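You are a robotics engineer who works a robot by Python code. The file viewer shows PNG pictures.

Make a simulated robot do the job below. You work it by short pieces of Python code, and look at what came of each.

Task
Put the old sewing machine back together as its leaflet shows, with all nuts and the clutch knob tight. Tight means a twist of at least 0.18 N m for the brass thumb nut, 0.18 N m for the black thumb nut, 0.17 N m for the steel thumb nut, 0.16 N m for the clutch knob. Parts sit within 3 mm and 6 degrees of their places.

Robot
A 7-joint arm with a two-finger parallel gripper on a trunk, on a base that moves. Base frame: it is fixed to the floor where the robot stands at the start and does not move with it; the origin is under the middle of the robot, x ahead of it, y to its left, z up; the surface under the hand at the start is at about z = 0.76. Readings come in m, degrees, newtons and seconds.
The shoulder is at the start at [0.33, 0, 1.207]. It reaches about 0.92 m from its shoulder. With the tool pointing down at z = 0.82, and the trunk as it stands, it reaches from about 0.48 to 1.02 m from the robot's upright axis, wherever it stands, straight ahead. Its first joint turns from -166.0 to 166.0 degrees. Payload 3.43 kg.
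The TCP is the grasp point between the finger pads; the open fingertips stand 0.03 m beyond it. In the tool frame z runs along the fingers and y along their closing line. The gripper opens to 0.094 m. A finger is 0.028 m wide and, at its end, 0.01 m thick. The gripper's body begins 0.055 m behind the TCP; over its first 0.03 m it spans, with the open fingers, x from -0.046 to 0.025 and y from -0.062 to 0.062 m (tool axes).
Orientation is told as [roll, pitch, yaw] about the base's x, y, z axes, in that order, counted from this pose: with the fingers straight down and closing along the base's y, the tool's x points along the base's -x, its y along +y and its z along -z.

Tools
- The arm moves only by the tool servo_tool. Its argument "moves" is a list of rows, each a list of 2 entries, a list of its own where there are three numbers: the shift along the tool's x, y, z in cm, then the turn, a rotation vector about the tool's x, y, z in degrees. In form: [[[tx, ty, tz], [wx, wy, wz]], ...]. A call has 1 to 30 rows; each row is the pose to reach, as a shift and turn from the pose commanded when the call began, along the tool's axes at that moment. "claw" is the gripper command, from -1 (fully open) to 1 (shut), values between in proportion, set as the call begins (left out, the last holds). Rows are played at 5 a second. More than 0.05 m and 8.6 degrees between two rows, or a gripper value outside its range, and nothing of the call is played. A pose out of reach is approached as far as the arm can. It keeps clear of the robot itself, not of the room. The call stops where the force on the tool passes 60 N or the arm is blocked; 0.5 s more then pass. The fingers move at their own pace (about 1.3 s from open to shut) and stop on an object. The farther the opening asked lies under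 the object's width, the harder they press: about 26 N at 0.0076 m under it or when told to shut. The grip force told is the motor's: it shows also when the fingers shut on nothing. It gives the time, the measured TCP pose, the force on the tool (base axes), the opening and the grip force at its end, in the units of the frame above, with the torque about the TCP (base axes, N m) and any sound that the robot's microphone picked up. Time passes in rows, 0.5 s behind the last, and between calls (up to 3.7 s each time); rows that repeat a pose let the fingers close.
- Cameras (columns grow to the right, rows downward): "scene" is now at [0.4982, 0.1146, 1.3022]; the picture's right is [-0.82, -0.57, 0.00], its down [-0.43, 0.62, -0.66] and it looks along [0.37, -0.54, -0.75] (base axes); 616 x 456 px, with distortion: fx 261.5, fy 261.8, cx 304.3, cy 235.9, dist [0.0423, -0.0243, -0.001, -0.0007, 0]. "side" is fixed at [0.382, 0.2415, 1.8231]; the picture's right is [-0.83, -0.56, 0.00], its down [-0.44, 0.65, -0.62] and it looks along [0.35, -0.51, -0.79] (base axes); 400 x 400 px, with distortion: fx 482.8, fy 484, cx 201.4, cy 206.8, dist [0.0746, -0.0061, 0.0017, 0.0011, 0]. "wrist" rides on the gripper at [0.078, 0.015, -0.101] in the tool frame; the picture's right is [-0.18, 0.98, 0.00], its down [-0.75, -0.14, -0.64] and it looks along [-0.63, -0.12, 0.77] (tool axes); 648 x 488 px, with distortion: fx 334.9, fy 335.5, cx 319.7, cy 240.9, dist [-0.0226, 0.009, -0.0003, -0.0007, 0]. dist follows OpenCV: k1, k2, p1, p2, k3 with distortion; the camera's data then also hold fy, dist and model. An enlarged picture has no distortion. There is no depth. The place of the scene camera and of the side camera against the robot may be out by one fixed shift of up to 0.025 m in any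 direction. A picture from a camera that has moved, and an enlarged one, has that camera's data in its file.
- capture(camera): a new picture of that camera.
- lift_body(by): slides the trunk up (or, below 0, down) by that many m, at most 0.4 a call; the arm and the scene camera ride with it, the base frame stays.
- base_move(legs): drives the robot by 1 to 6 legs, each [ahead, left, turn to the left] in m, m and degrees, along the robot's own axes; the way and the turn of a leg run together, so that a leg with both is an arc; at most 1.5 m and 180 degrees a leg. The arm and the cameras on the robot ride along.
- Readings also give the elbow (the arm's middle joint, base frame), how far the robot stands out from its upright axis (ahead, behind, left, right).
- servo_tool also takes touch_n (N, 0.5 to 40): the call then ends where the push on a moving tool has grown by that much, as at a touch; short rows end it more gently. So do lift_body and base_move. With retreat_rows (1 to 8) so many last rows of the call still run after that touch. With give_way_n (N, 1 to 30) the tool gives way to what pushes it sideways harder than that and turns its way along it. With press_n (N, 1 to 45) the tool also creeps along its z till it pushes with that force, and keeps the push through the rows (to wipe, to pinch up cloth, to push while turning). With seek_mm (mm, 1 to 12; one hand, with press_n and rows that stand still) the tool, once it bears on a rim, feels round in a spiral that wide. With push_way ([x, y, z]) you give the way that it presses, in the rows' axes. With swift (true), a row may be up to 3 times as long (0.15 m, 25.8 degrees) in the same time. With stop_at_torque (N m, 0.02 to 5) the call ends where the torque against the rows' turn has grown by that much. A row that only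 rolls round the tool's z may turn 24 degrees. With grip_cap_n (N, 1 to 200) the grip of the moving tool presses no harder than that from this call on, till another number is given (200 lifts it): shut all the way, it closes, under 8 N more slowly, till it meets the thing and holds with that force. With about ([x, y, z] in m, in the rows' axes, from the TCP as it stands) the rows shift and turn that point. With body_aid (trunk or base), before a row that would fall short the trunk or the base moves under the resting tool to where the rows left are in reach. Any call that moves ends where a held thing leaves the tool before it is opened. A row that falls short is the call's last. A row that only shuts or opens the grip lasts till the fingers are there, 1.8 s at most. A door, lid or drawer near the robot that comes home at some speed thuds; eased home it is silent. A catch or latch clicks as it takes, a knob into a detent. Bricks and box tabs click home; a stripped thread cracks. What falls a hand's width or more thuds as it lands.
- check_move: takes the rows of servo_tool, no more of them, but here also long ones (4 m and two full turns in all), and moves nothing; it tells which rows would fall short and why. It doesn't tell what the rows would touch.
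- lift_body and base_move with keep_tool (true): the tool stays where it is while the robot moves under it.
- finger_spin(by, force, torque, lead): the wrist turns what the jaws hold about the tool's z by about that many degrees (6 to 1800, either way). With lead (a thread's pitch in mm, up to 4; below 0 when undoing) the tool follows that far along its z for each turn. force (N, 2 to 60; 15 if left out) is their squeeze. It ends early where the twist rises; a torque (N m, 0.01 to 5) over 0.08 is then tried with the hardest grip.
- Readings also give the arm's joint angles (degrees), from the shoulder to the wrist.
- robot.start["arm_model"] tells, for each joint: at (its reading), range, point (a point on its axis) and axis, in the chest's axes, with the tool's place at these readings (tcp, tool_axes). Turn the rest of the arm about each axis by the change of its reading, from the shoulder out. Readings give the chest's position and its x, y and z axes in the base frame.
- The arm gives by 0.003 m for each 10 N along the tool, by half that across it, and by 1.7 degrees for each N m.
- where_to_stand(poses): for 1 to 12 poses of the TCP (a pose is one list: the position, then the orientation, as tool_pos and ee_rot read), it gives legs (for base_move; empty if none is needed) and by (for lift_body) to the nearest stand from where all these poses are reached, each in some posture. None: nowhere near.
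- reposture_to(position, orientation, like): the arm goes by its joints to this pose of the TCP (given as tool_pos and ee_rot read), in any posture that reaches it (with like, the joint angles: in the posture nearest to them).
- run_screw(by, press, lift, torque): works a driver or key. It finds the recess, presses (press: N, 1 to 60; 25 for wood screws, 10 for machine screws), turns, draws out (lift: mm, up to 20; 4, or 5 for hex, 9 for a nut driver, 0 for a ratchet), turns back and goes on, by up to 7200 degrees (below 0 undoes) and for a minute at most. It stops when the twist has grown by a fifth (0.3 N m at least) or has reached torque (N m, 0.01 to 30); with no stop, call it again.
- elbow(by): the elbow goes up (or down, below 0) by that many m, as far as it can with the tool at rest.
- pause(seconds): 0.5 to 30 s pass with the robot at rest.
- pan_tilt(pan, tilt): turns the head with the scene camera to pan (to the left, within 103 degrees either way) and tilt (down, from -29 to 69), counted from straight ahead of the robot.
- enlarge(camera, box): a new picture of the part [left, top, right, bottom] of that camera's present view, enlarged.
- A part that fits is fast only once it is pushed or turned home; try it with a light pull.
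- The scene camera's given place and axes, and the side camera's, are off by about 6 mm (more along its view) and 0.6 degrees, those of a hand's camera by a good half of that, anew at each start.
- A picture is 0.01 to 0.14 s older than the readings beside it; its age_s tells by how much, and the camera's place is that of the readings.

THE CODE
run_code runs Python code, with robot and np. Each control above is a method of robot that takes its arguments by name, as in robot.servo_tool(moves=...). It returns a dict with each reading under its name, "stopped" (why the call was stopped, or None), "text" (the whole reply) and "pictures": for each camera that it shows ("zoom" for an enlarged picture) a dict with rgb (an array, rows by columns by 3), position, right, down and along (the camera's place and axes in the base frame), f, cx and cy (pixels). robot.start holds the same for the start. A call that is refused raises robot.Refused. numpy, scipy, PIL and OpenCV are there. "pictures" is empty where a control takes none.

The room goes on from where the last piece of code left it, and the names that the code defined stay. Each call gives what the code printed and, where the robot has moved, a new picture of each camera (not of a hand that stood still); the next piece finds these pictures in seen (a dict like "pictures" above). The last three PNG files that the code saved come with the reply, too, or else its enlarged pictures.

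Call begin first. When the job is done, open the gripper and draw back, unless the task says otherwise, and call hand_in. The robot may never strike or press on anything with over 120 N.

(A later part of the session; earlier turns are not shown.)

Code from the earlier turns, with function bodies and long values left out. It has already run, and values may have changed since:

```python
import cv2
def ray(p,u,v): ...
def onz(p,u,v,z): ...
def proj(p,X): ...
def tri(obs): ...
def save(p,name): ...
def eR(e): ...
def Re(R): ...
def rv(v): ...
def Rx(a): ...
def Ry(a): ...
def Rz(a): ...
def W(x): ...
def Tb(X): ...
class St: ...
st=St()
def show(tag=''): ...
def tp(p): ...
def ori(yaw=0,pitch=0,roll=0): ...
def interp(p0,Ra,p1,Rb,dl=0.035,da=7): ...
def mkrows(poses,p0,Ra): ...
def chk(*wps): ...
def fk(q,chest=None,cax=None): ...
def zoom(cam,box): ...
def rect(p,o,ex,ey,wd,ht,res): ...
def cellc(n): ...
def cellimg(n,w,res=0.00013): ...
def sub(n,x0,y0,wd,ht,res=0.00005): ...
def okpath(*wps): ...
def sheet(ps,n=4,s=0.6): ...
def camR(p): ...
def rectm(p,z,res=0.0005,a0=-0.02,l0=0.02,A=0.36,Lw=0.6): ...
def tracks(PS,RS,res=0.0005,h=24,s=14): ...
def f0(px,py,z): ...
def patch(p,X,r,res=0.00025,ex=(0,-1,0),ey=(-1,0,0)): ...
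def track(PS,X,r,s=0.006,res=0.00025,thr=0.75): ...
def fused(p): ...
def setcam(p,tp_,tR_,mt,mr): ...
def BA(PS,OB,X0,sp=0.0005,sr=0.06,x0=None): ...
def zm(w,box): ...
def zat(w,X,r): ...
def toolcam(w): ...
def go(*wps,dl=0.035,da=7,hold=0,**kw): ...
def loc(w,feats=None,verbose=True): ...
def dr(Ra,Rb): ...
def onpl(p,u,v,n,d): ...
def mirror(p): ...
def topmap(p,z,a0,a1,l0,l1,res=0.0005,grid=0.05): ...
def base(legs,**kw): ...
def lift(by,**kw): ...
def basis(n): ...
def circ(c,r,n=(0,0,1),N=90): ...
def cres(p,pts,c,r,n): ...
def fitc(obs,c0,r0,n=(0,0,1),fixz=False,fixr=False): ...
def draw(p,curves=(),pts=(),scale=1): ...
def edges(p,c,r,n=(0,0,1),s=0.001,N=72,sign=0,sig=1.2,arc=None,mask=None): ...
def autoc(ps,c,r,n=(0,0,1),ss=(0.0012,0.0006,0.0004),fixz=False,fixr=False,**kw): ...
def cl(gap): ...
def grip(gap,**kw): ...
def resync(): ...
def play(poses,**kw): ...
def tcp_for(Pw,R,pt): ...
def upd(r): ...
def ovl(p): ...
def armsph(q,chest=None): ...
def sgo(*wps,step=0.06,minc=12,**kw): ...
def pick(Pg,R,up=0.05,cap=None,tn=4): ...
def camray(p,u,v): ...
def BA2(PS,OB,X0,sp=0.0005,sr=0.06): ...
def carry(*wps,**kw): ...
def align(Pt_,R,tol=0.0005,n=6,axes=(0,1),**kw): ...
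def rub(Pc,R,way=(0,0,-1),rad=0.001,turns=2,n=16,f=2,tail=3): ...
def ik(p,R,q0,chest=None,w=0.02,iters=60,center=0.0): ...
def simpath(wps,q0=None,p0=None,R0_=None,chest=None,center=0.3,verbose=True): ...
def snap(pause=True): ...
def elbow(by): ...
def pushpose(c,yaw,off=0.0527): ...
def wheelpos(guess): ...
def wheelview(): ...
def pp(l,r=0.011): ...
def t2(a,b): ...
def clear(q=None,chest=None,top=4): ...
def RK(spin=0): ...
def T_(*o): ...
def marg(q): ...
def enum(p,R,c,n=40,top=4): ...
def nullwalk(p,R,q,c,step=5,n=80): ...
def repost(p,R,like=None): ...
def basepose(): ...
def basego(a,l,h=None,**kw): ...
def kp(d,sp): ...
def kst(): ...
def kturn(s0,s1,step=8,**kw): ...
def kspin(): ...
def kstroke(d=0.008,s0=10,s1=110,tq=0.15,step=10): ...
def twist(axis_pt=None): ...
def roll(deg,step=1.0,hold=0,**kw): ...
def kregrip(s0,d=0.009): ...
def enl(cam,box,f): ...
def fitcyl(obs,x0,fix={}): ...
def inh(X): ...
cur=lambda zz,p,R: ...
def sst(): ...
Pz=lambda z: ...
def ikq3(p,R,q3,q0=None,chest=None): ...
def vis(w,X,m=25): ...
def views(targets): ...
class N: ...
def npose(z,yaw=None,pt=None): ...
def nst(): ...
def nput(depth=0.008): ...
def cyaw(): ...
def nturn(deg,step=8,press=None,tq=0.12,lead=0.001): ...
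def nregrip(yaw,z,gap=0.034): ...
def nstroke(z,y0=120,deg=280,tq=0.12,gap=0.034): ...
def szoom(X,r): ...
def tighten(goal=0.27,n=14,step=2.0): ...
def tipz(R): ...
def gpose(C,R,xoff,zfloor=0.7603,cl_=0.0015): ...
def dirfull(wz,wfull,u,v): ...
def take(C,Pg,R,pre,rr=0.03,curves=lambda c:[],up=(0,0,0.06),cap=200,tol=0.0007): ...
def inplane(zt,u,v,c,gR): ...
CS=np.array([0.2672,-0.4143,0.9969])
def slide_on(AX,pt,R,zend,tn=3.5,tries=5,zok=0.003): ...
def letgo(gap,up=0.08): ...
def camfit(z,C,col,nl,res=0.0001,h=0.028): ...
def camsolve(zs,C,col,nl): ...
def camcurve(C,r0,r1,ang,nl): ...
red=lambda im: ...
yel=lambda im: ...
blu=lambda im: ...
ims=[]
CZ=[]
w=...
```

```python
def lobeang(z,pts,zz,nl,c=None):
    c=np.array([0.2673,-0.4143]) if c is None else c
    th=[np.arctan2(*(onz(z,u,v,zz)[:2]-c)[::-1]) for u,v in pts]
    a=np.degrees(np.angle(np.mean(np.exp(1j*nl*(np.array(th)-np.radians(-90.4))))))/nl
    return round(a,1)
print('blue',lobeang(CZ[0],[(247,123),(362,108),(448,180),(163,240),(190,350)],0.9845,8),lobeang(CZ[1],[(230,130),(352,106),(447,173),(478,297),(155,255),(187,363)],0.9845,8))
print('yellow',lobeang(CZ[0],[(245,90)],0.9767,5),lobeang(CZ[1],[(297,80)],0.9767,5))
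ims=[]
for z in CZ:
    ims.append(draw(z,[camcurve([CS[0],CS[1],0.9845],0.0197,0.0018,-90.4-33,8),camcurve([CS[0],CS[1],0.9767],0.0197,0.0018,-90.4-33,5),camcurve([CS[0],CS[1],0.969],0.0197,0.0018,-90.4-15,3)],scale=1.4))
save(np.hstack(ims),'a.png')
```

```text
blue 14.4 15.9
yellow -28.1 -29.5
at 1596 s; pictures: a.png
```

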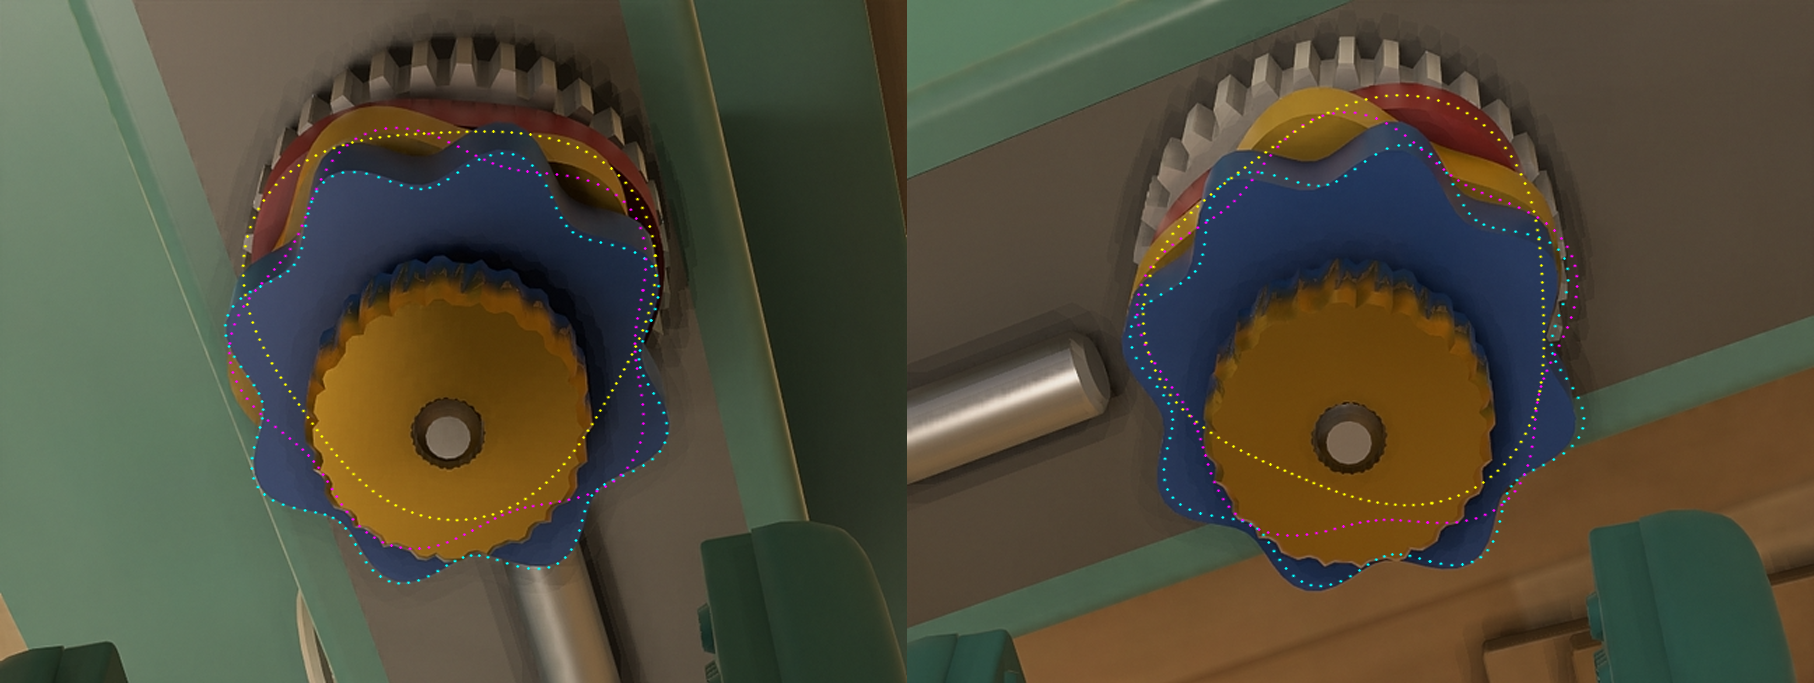

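```python
def nlook(zz=1.045):
    grip(0.038);st.filt=True;st.k=1
    go(npose(1.0),dl=0.005);go(npose(zz));w=snap();return zat(w,[0.2675,-0.4143,0.975],0.032)
def camdraw(z,ab,ay=None,ar=None,scale=1.4):
    ay=ab if ay is None else ay;ar=ab if ar is None else ar
    return draw(z,[camcurve([CS[0],CS[1],0.9845],0.0197,0.0018,-90.4+ab,8),camcurve([CS[0],CS[1],0.9767],0.0197,0.0018,-90.4+ay,5),camcurve([CS[0],CS[1],0.969],0.0197,0.0018,-90.4+ar,3)],scale=scale)
N.yaw=-110;go(npose(1.02));go(npose(0.9865),dl=0.005,touch_n=4)
nregrip(-110,0.9858,gap=0.036)
for i in range(6):
    r=nturn(-10,step=3,tq=None)
r=nturn(-60,step=5,tq=None)
r=nturn(-60,step=8,tq=None)
```

```text
regrip 3 [ -0.5  -0.2 -11.2] [ -0.6  -0.3 -12.2] 0.0242 [-1.3  0.8  0.5] -0.02 [(('body', 'shaft'), 74)]
turn -100 [  0.2   0.  -11.7] F [-4.3  0.4  0.9] tw -0.26 0.0242 q [101.1  68.8] [(('body', 'shaft'), 74)]
turn -90 [  0.6  -0.1 -12.2] F [-4.4  0.1 -1.3] tw -0.19 0.0245 q [100.9  58.4] [(('body', 'shaft'), 73)]
turn -80 [  0.2  -0.1 -11.4] F [-4.7 -3.  -0.2] tw -0.21 0.0245 q [99.8 48.6] [(('body', 'shaft'), 73)]
turn -70 [  0.4  -0.2 -12.1] F [-3.6 -3.3 -0.4] tw -0.27 0.0245 q [98.8 39.4] [(('body', 'shaft'), 72)]
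turn -60 [ -0.    0.3 -11.9] F [-2.9  0.1  2. ] tw -0.23 0.0247 q [98.4 29.3] [(('body', 'shaft'), 74)]
turn -50 [  0.3   0.1 -11.6] F [-2.6  0.3  1.1] tw -0.08 0.0247 q [97.2 19.5] [(('body', 'shaft'), 74)]
turn 10 [  1.2   0.4 -12.2] F [-0.2  1.9  0. ] tw -0.08 0.0247 q [ 91.  -38.1] [(('body', 'postL'), 69)]
turn 70 [  0.1   1.  -11.7] F [-6.6  2.8  0.2] tw -0.09 0.0247 q [ 83.1 -94. ] [(('body', 'shaft'), 73)]
at 1615 s; pictures: scene, wrist, side
```

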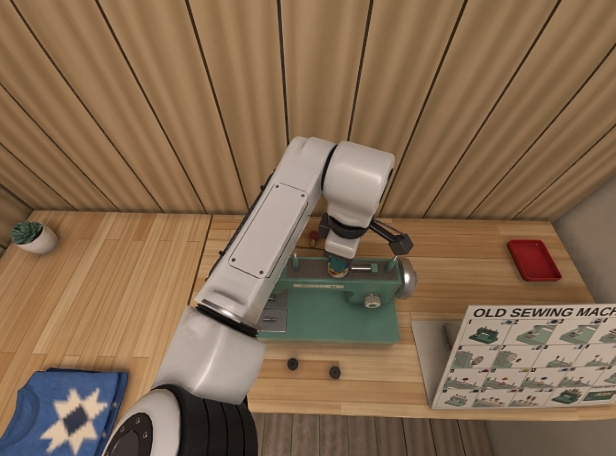

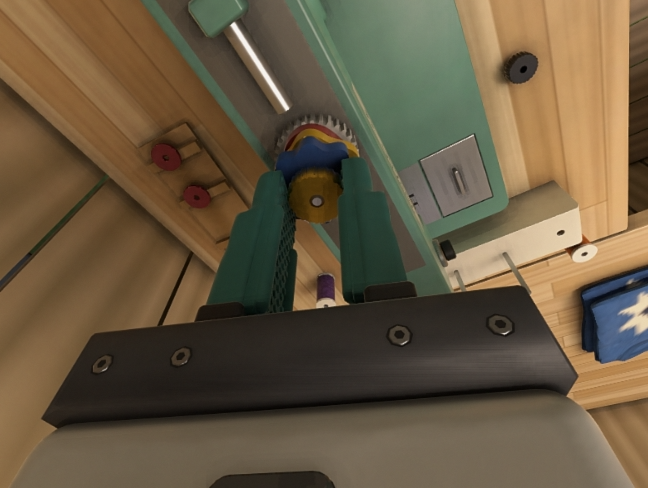

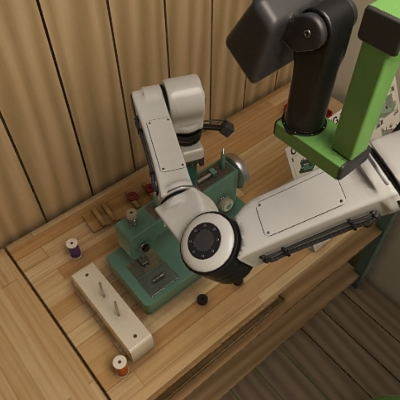

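```python
r=nturn(-40,step=8,tq=None)
z=nlook();save(np.hstack([camdraw(z,0),cv2.resize(z['rgb'],None,fx=1.4,fy=1.4)]),'a.png')
```

```text
turn 110 [  0.2   1.1 -11.8] F [-7.6  2.8  0.6] tw -0.04 0.0247 q [  76.8 -130.4] [(('body', 'shaft'), 74)]
at 1620 s; pictures: scene, wrist, side, a.png
```

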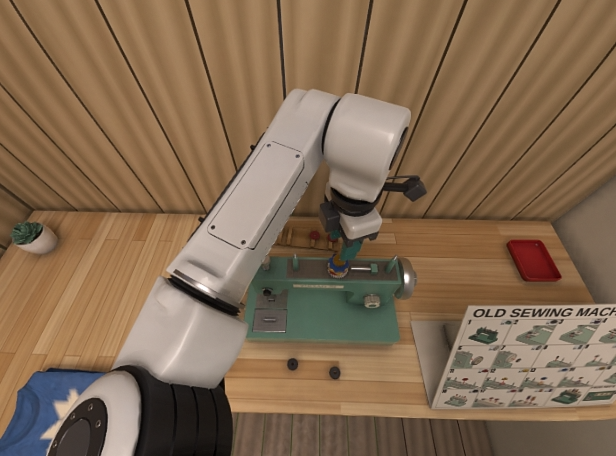

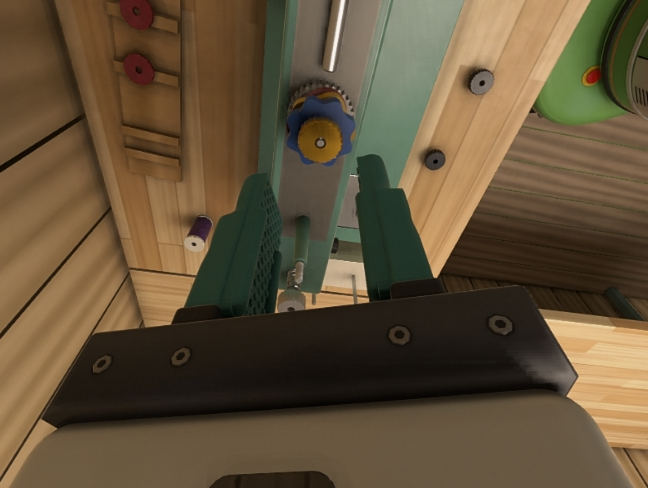

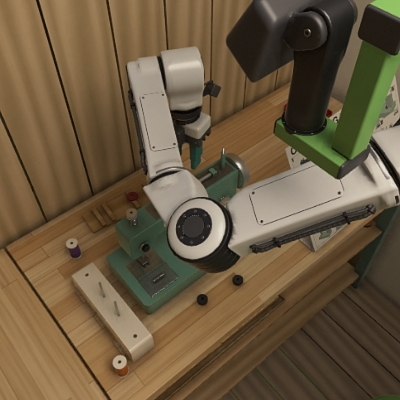

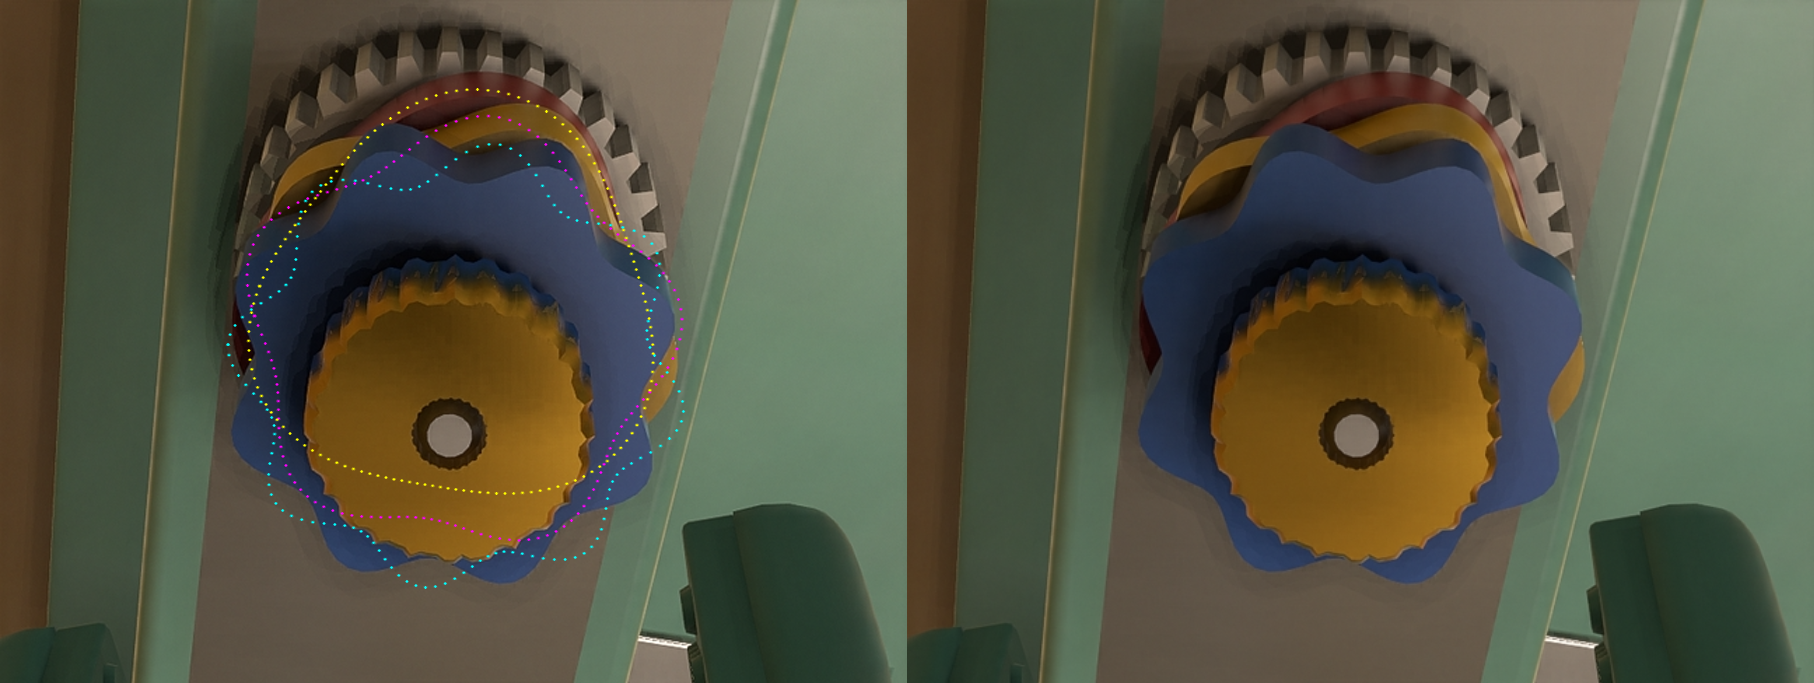

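```python
ZL=[0.961,0.9688,0.9767,0.9845]
def stackfit(z,x0=None,verbose=True):
    im=cv2.GaussianBlur(z['rgb'].astype(np.float32),(0,0),1.0);R_,G_,B_=im[...,0],im[...,1],im[...,2]
    lab=np.zeros(im.shape[:2],np.uint8)
    lab[(R_>1.65*G_)&(B_>0.55*G_)&(R_>30)]=1
    lab[(B_<0.45*G_)&(G_>0.5*R_)&(R_>1.12*G_)&(R_>35)]=2
    lab[(B_>1.02*R_)&(B_>0.98*G_)&(B_>15)]=3
    def render(x):
        o=np.zeros(lab.shape,np.uint8)
        for k,nl in ((0,3),(1,5),(2,8)):
            for zz in np.linspace(ZL[k],ZL[k+1],5):
                cv2.fillPoly(o,[np.round(proj(z,camcurve([x[3]/1e3+CS[0],x[4]/1e3+CS[1],zz],0.0197,0.0018,-90.4+x[k],nl))*16).astype(np.int32).reshape(-1,2)],k+1,shift=4)
        return o
    ign=np.zeros(lab.shape,np.uint8)
    for zz in np.linspace(0.9845,0.998,5): cv2.fillPoly(ign,[proj(z,circ([CS[0],CS[1],zz],0.0155)).astype(np.int32).reshape(-1,2)],1)
    ok=ign==0
    cost=lambda x:np.sum((render(x)!=lab)&ok)
    x=np.zeros(5) if x0 is None else np.array(x0,float)
    for k,per in ((2,45),(1,72),(0,120)):
        g=np.arange(-per/2,per/2,4.);x[k]=g[np.argmin([cost(np.r_[x[:k],v,x[k+1:]]) for v in g])]
    for st_ in (2,1,0.5):
        for it in range(2):
            for k in (3,4,2,1,0):
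                g=x[k]+np.arange(-2,3)*(st_*(0.25 if k>2 else 1));x[k]=g[np.argmin([cost(np.r_[x[:k],v,x[k+1:]]) for v in g])]
    if verbose: print('red,yellow,blue',x[:3],'shift',x[3:],'cost',cost(x))
    return x,np.hstack([lab*80,render(x)*80])
for zz in CZ: stackfit(zz)
x,im=stackfit(z);save(np.dstack([im]*3),'a.png')
```

```text
red,yellow,blue [-19.  -25.5  12.5] shift [0.25 0.25] cost 5616
red,yellow,blue [-20.  -25.   12.5] shift [ 0.25 -1.  ] cost 3594
red,yellow,blue [ -7.  -15.  -18.5] shift [0.75  0.375] cost 5708
at 1620 s; pictures: a.png
```

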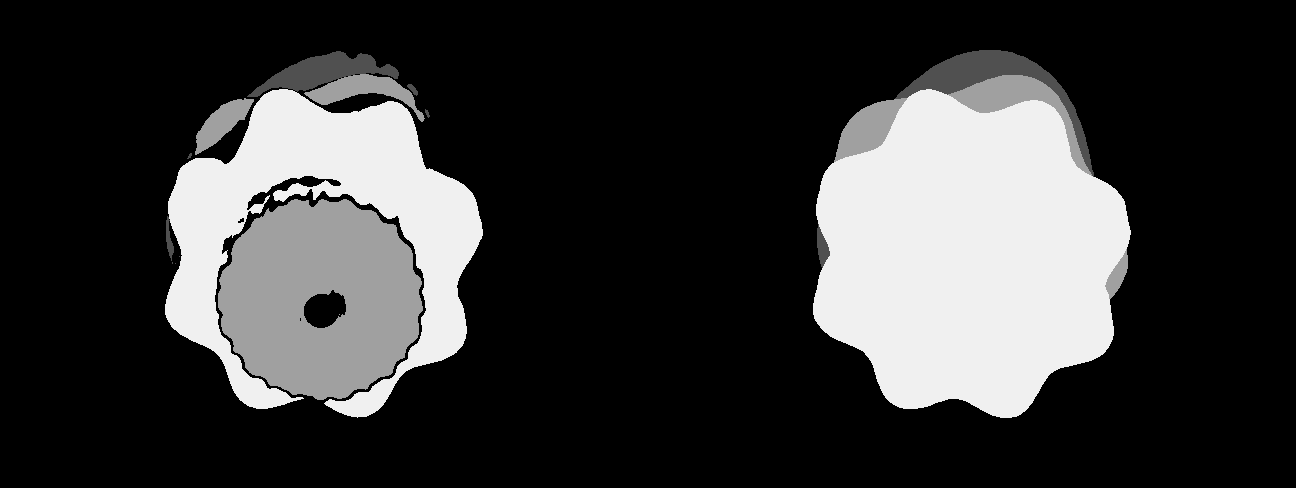

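```python
def camturn(ztip,deg):
    N.pt=np.array([0,0.0001,0.033]);y0=-90-deg/2;z=ztip-0.003
    st.filt=True;grip(0.054)
    N.yaw=cyaw();go(npose(1.01,N.yaw),dl=0.015)
    while abs(N.yaw-y0)>0.1:
        N.yaw+=np.clip(y0-N.yaw,-120,120);go(npose(1.01))
    align(*npose(0.99),tol=0.0007);r=go(npose(z),dl=0.004,touch_n=3)
    if r['stopped']: print('touch',nst());return
    align(*npose(z),tol=0.0006);st.filt=False
    grip(0.046);grip(None,grip_cap_n=10);print('shut',st.gap,nst(),st.F.round(1))
    nturn(-deg,step=3,tq=0.2,lead=0)
    grip(0.054,grip_cap_n=200);st.filt=True;st.k=2
    go(npose(1.0),dl=0.006);go(npose(1.045));w=snap();z=zat(w,[0.2675,-0.4143,0.975],0.032)
    x,_=stackfit(z);return x,z
x,z=camturn(0.9638,17);save(camdraw(z,x[2],x[1],x[0]),'a.png')
```

```text
align 5 [-0.   0.1  0.8]
align 5 [ 1.5 -0.9  1.1]
shut 0.0406 [ -0.7  -0.4 -35.8] [-3.1 -0.4 -1.4]
STOPPED stopped in row 3: the torque grew by the amount asked; the commanded pose is now the measured one
turn -93 [  0.1  -0.  -35.8] F [-1.5 -0.8  1. ] tw 0.14 0.0406 q [105.   60.7] [(('body', 'shaft'), 50)]
red,yellow,blue [-11. -14. -18.] shift [ 0.25  -0.125] cost 5494
at 1649 s; pictures: scene, wrist, side, a.png
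```

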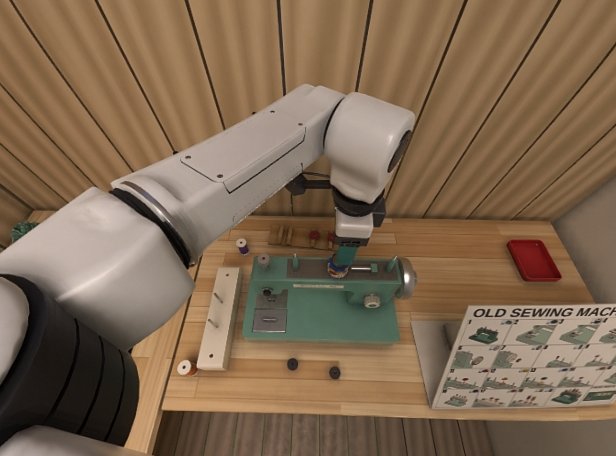

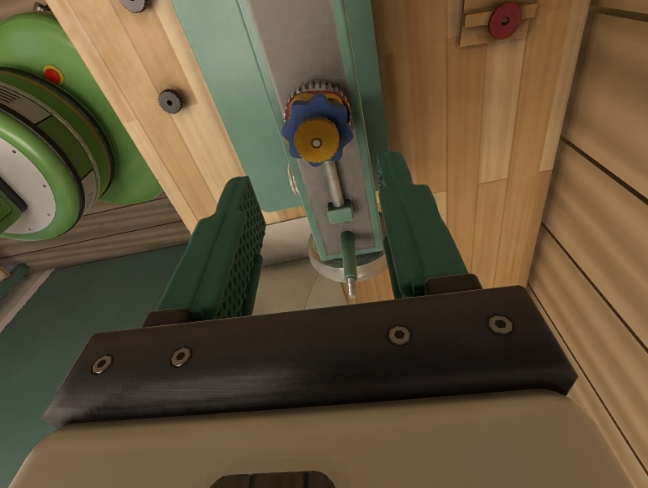

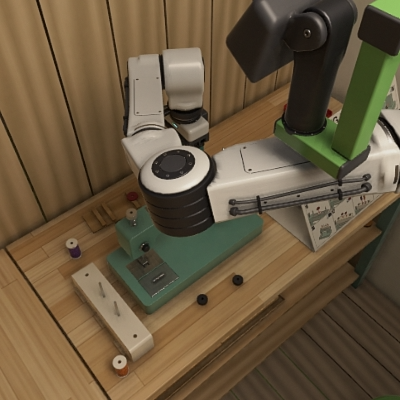

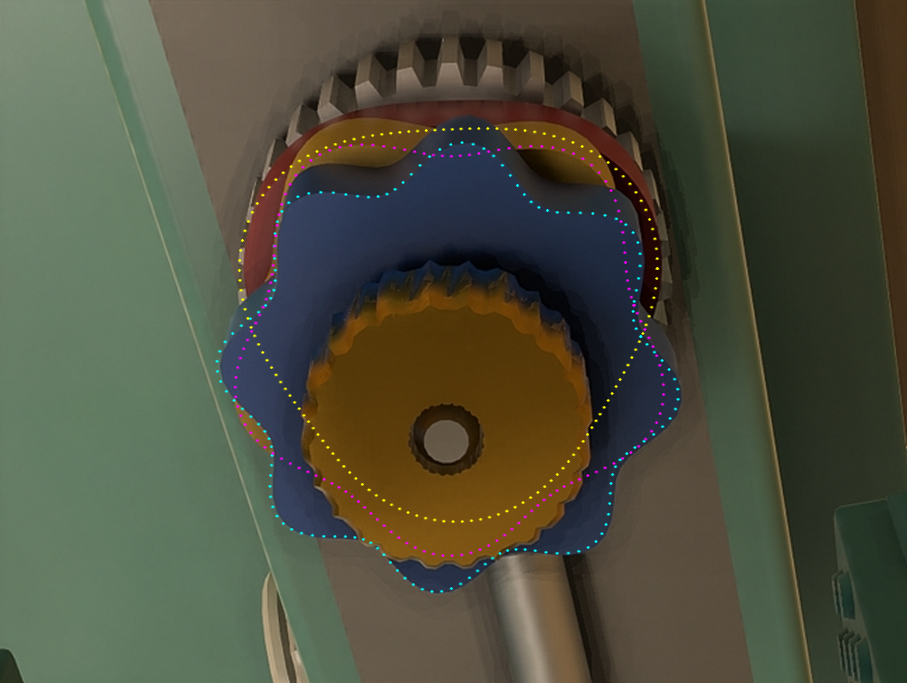

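```python
N.yaw=cyaw();go(npose(1.02));go(npose(0.9868),dl=0.005,touch_n=4)
nregrip(-110,0.9862,gap=0.036)
for i in range(4): r=nturn(-52,step=7,tq=None)
z=nlook();x,_=stackfit(z)
x,z=camturn(0.9638,17);save(camdraw(z,x[2],x[1],x[0]),'a.png')
```

```text
regrip 5 [  0.4   0.2 -10.4] [ -0.4   0.8 -10.8] 0.0246 [-2.6  3.   0.3] -0.01 [(('body', 'shaft'), 74)]
turn -58 [ -1.3   0.2 -11.5] F [-2.7  2.8  0.9] tw -0.05 0.0246 q [100.7  26.1] [(('body', 'shaft'), 74)]
turn -6 [ -0.9   0.6 -11.2] F [-4.3  3.   0.2] tw -0.04 0.0246 q [ 96.1 -24.3] [(('body', 'postL'), 68)]
turn 46 [ -0.8   0.7 -11.9] F [-3.9  2.3 -2.5] tw -0.05 0.0246 q [ 90.4 -74.1] [(('body', 'shaft'), 75)]
turn 98 [ -0.1   0.8 -10.9] F [-1.1 -0.1 -3. ] tw 0.0 0.0246 q [  84.3 -122.7] [(('body', 'postL'), 74)]
red,yellow,blue [ -9.5 -14.  -16.5] shift [0.625 0.   ] cost 5266
align 5 [-0.4 -0.2  0. ]
align 1 [-0.5  0.1  0.3]
shut 0.0401 [ -1.2  -1.  -36.3] [ 0.  -0.9  0.1]
turn -82 [ -1.1  -0.1 -36.7] F [-0.5 -0.2  1.8] tw -0.02 0.0401 q [103.9  49. ] [(('body', 'shaft'), 48)]
red,yellow,blue [6.5 3.5 0. ] shift [ 0.75 -0.5 ] cost 6257
at 1687 s; pictures: scene, wrist, side, a.png
```

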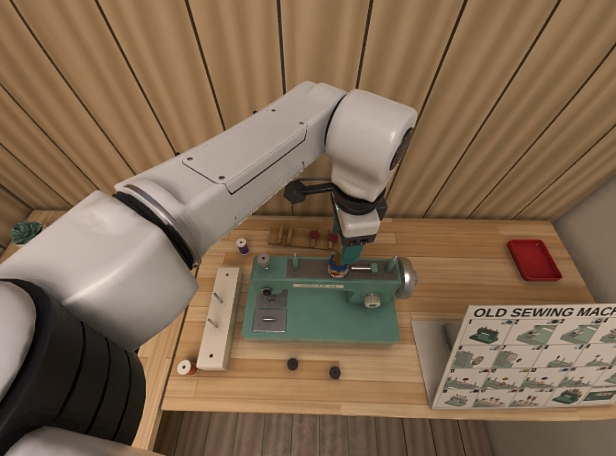

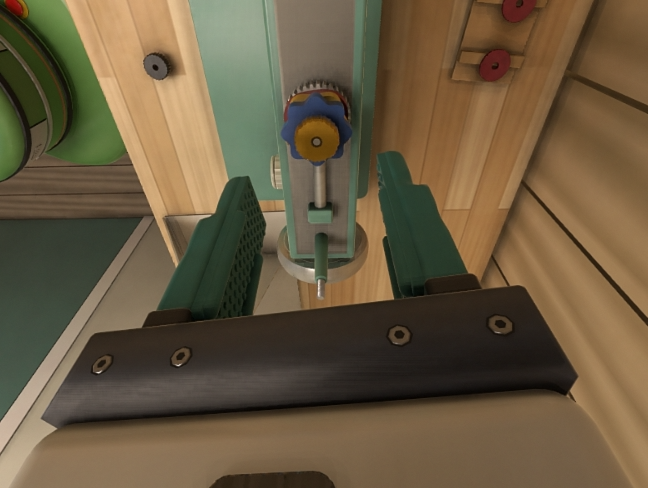

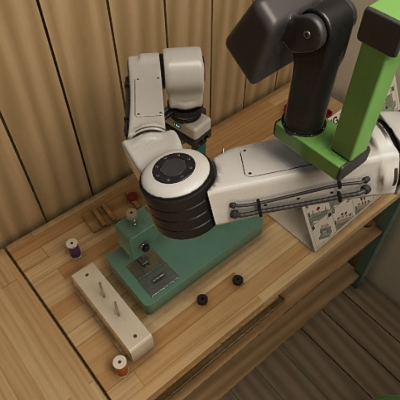

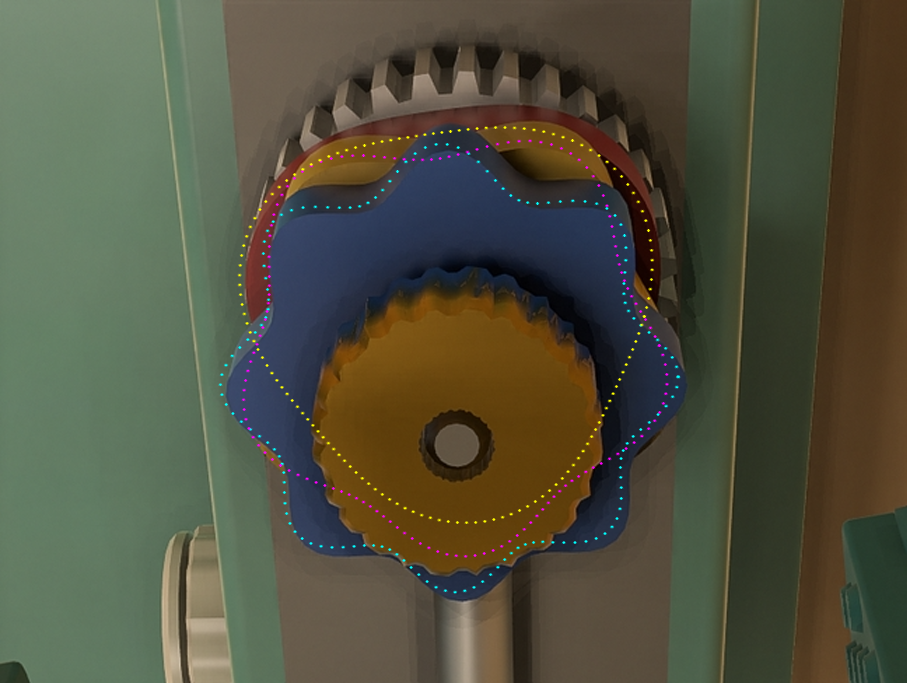

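```python
x,z=camturn(0.9638,7.5)
x,z=camturn(0.9718,(x[0]+3)-x[1])
x,z=camturn(0.9795,(x[1]+4)-x[2]);save(camdraw(z,x[2],x[1],x[0]),'a.png')
```

```text
align 5 [ 0.3  0.4 -0.1]
align 2 [-0.1  0.5 -0.4]
shut 0.0402 [  0.1   0.7 -36.4] [-1.2 -0.8  0.4]
turn -86 [ -0.3   1.3 -36.8] F [-4.3 -0.3  1.4] tw 0.02 0.0402 q [103.8  54.6] [(('body', 'shaft'), 50)]
red,yellow,blue [14.  11.5  7.5] shift [ 0.5   -0.625] cost 6065
align 1 [ 0.5  0.1 -0.1]
align 1 [-0.4 -0.2  0.5]
shut 0.04 [ -0.5  -0.1 -27.5] [-1.  -1.1  1.7]
turn -87 [  0.2  -0.  -27.5] F [-1.  -1.1  0.2] tw -0.01 0.04 q [102.8  55.1] [(('body', 'shaft'), 59)]
red,yellow,blue [16.5 16.5 13. ] shift [0.625 0.25 ] cost 6591
align 1 [-0.3  0.5 -0.6]
align 1 [-0.4  0.4  0.1]
shut 0.0394 [ -0.2   1.1 -20.3] [-0.9  0.9  0.9]
turn -86 [ -0.8   0.4 -19.9] F [ 0.3 -0.7  0.8] tw -0.02 0.0394 q [102.6  53.8] [(('body', 'shaft'), 66)]
red,yellow,blue [17.  16.5 20.5] shift [0.5   0.375] cost 6970
at 1723 s; pictures: scene, wrist, side, a.png
```

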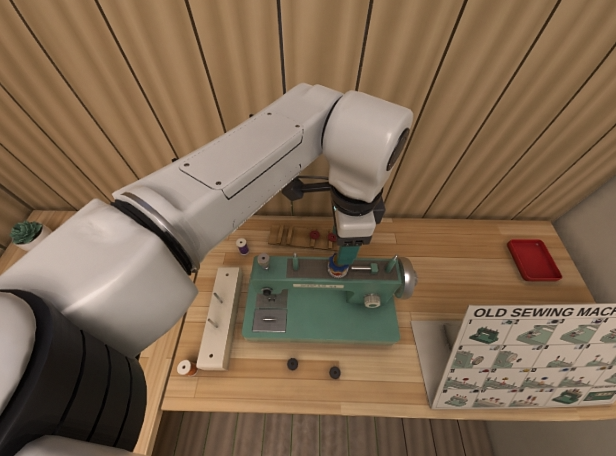

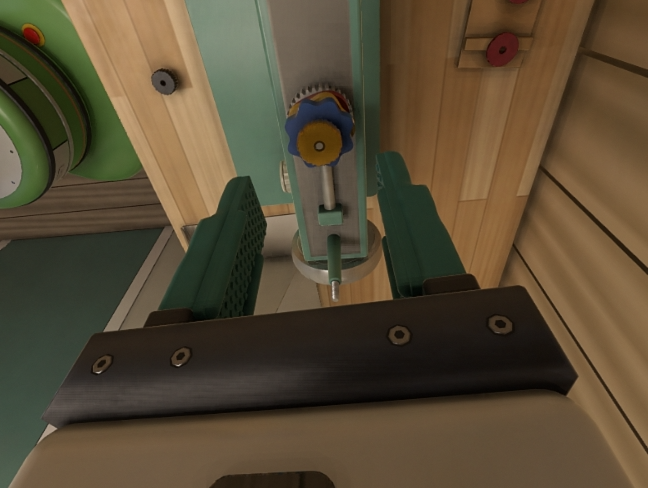

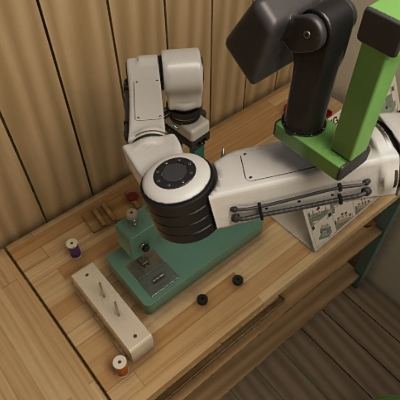

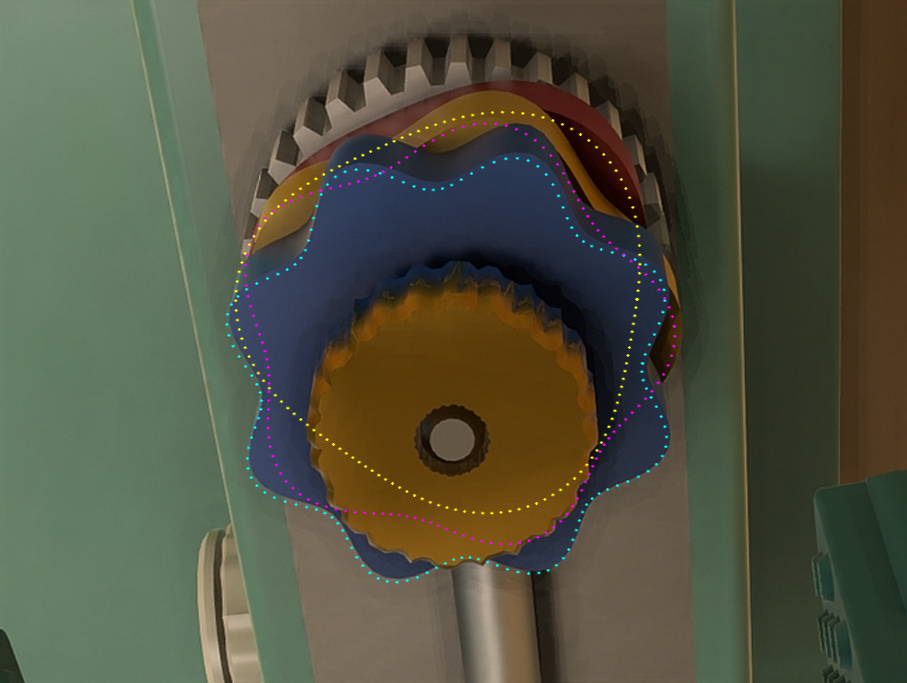

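```python
grip(0.036);N.yaw=cyaw();go(npose(1.02));go(npose(0.9868),dl=0.005,touch_n=4)
nregrip(100,0.9862,gap=0.036)
r=nturn(135,tq=0.25)
if not r['stopped']: r=nturn(135,tq=0.25)
z=nlook();x,_=stackfit(z)
```

```text
regrip 0 [  0.5  -0.1 -10.3] [-1.   1.2 -9.9] 0.0248 [-0.4 -0.  -1. ] 0.03 [(('body', 'postL'), 75)]
turn -35 [ -1.    0.  -10.2] F [-3.8 -0.4  1.6] tw 0.0 0.0248 q [97.6  4.2] [(('body', 'postL'), 74)]
turn -170 [ -1.4   0.6 -10.9] F [-3.4  0.7  2. ] tw 0.06 0.0248 q [107.2 136.1] [(('body', 'postL'), 70)]
red,yellow,blue [15.5 15.5 18.5] shift [0.5  0.75] cost 8149
at 1741 s; pictures: scene, wrist, side, 3707_zoom.png
```

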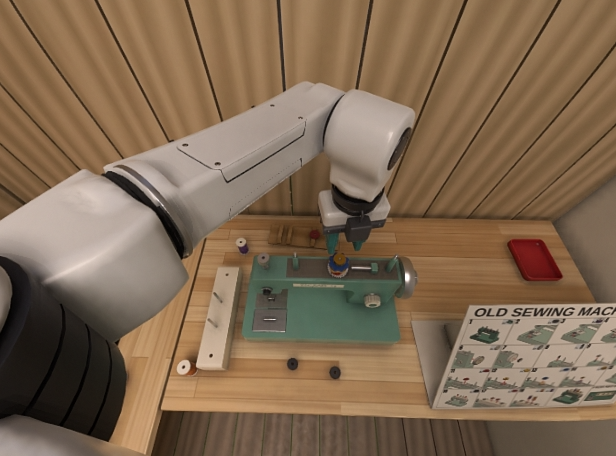

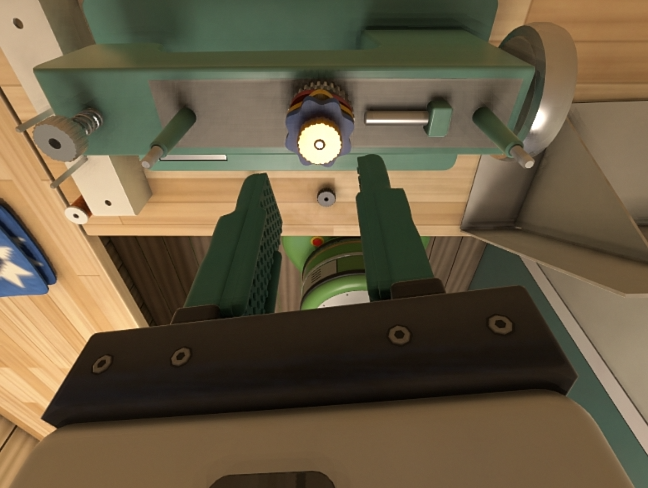

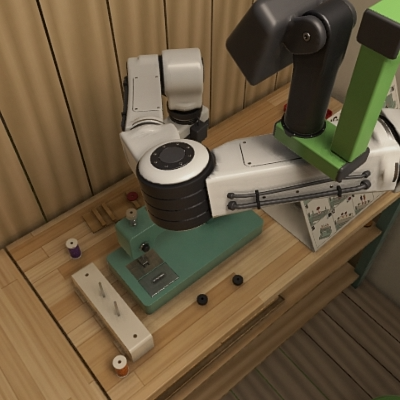

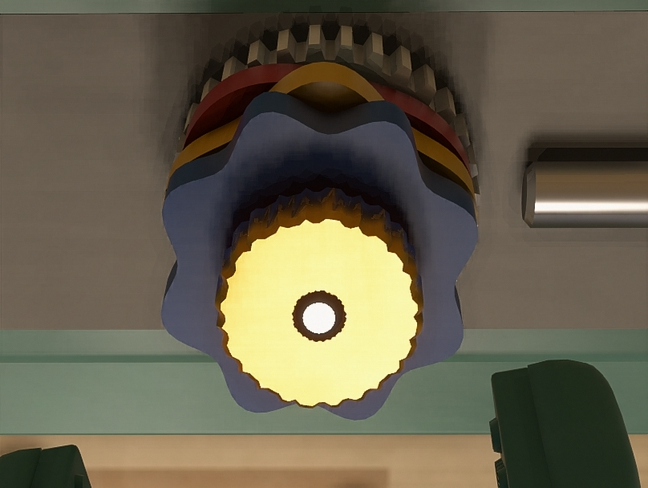

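```python
N.ax[:2]=[0.2672,-0.4143]
go(npose(1.02));go(npose(0.9868),dl=0.005,touch_n=4)
nregrip(77.5,0.9848,gap=0.036)
r=nturn(90,step=6,tq=0.3)
for i in range(8):
    if r['stopped'] or twist()>0.3 or st.gap>0.0243: break
    r=nturn(12,step=4,tq=None)
z=nlook();x,_=stackfit(z)
```

```text
regrip 0 [  0.1  -0.  -11. ] [  0.6   0.3 -10.9] 0.0234 [0.6 0.3 1.2] 0.07 [(('body', 'postL'), 72)]
turn -13 [  0.9   0.1 -11.5] F [-0.  -0.6  1.4] tw 0.15 0.0234 q [ 91.1 -16.2] [(('body', 'postL'), 68)]
turn -25 [  0.2  -0.1 -11.3] F [-2.4 -0.4  3.2] tw 0.19 0.0234 q [92.2 -4.7] [(('body', 'postL'), 69)]
turn -37 [  0.3  -0.2 -11.7] F [ 3.2 -0.7  0.6] tw 0.169 0.0234 q [93.3  6.7] [(('body', 'postL'), 72)]
turn -49 [  0.4  -0.3 -11.9] F [-1.4  0.3  1.9] tw 0.22 0.0234 q [94.9 18. ] [(('body', 'shaft'), 73)]
turn -61 [  0.1  -0.4 -11.5] F [-2.6 -1.1  1.1] tw 0.25 0.0234 q [95.9 29.6] [(('body', 'shaft'), 73)]
turn -73 [ -0.2  -1.  -12. ] F [-4.6 -1.3  1.9] tw 0.27 0.0234 q [96.7 41.4] [(('body', 'shaft'), 73)]
turn -85 [  0.   -0.7 -11.5] F [-2.   0.3  1.6] tw 0.27 0.0234 q [98.2 52.9] [(('body', 'shaft'), 74)]
turn -97 [ -0.2  -0.8 -11.8] F [-1.1  0.2 -0.7] tw 0.28 0.0245 q [99.  64.6] [(('body', 'shaft'), 74)]
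red,yellow,blue [8.  6.  7.5] shift [0.5   0.875] cost 7048
at 1762 s; pictures: scene, wrist, side, 3746_zoom.png
```

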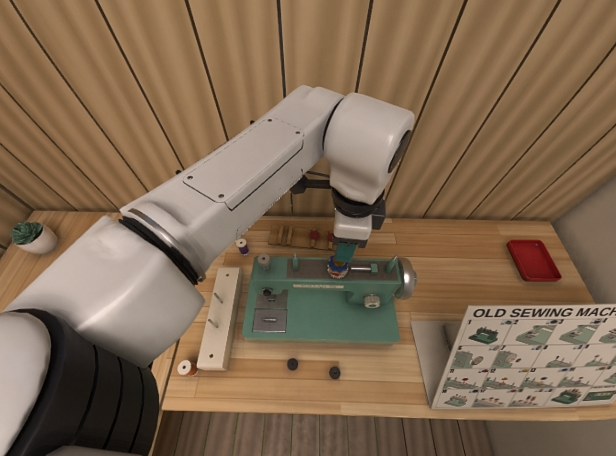

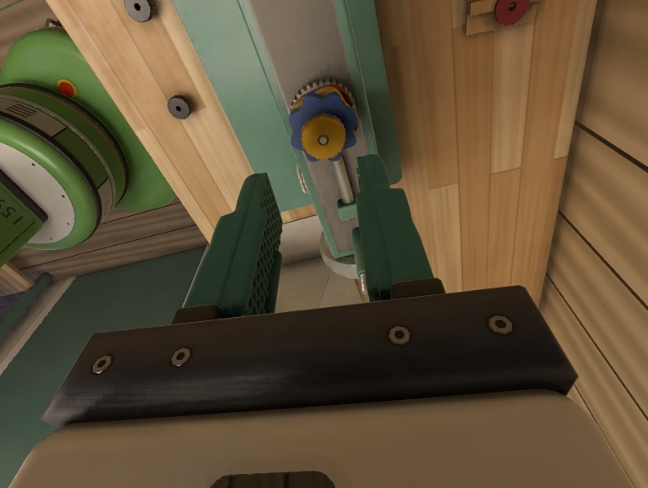

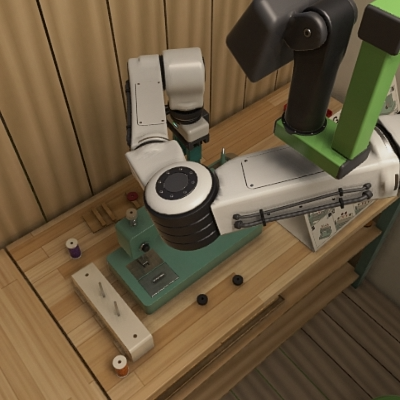

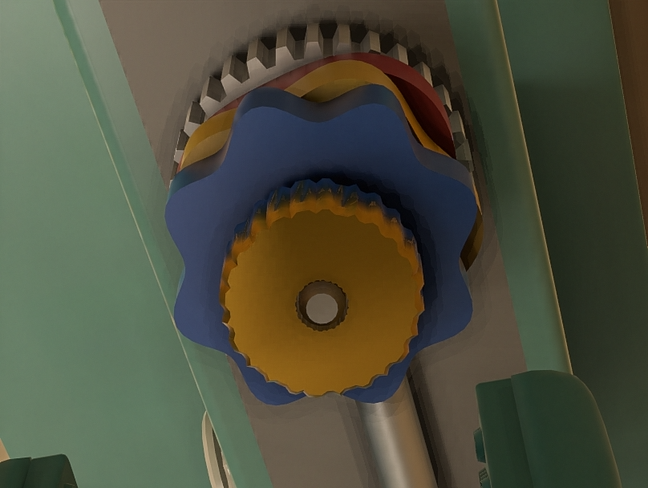

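```python
go(npose(1.02));go(npose(0.9868),dl=0.005,touch_n=4)
nregrip(3,0.9842,gap=0.036)
for i in range(6):
    r=nturn(6,step=3,tq=None)
    if twist()>0.38 or st.gap>0.0246: break
z=nlook();x,_=stackfit(z);save(camdraw(z,0),'a.png')
```

```text
regrip 3 [  0.2   0.4 -13. ] [  0.9   0.3 -11.9] 0.0241 [ 0.1 -0.5  0.7] -0.01 [(('body', 'postL'), 67)]
turn -3 [  1.3  -0.5 -12.2] F [ 0.4 -0.9 -0.5] tw 0.39 0.0244 q [ 89.5 -24.9] [(('body', 'postL'), 67)]
red,yellow,blue [6.5 7.  7. ] shift [ 0.625 -0.5  ] cost 3148
at 1772 s; pictures: scene, wrist, side, a.png
```

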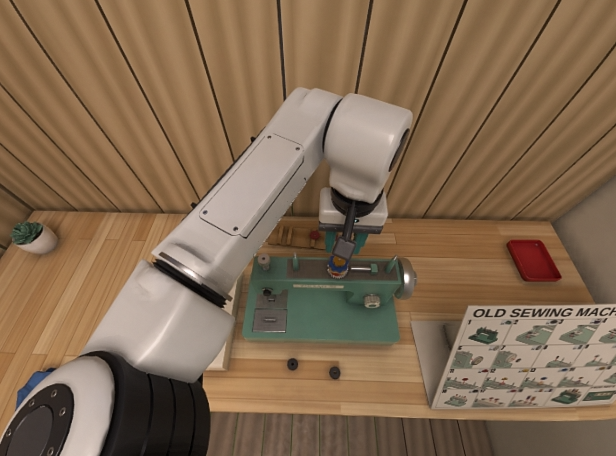

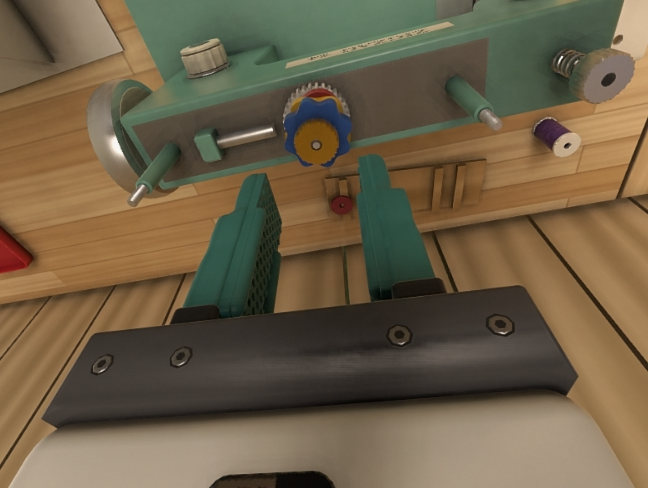

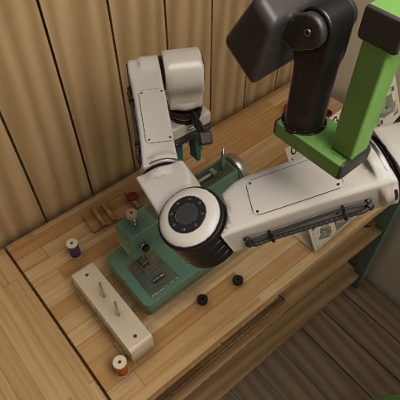

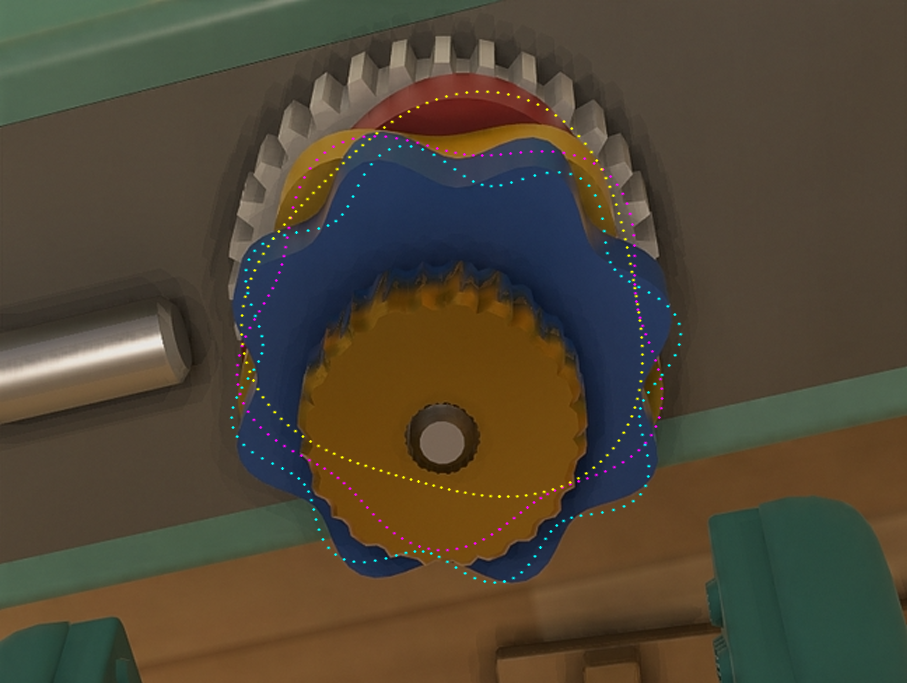

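```python
N.pt=np.array([0,0.0001,0.033]);st.filt=True;grip(0.054)
go(npose(1.02));N.yaw=-87;go(npose(1.02))
align(*npose(0.99),tol=0.0007);r=go(npose(0.9612),dl=0.004,touch_n=3)
align(*npose(0.9612),tol=0.0006);st.filt=False
grip(0.046);grip(None,grip_cap_n=200);print('shut',st.gap,nst(),st.F.round(1),twist())
for i in range(7):
    r=roll(1.0,0.25,hold=2,stop_at_torque=0.4);N.yaw=cyaw();print(round(N.yaw,1),round(twist(),2),st.gap)
    if r['stopped'] or twist()>0.4: break
grip(0.054);st.filt=True;st.k=2
go(npose(1.0),dl=0.006);go(npose(1.045));w=snap();z=zat(w,[0.2675,-0.4143,0.975],0.032)
x,_=stackfit(z);save(camdraw(z,0),'a.png')
```

```text
align 4 [-0.3  0.4 -0.8]
align 0 [-0.1 -0.5  0.8]
shut 0.0398 [  0.3  -0.5 -34.7] [ 3.  -0.5  0.5] 0.03003423898709167
-88.0 0.12 0.0396
-89.0 0.1 0.0396
-90.0 0.11 0.0396
-91.0 0.27 0.0396
-92.0 0.12 0.0396
-93.0 0.06 0.0396
-94.0 0.09 0.0396
red,yellow,blue [2.5 0.  0. ] shift [0.375 0.125] cost 6851
at 1799 s; pictures: scene, wrist, side, a.png
```

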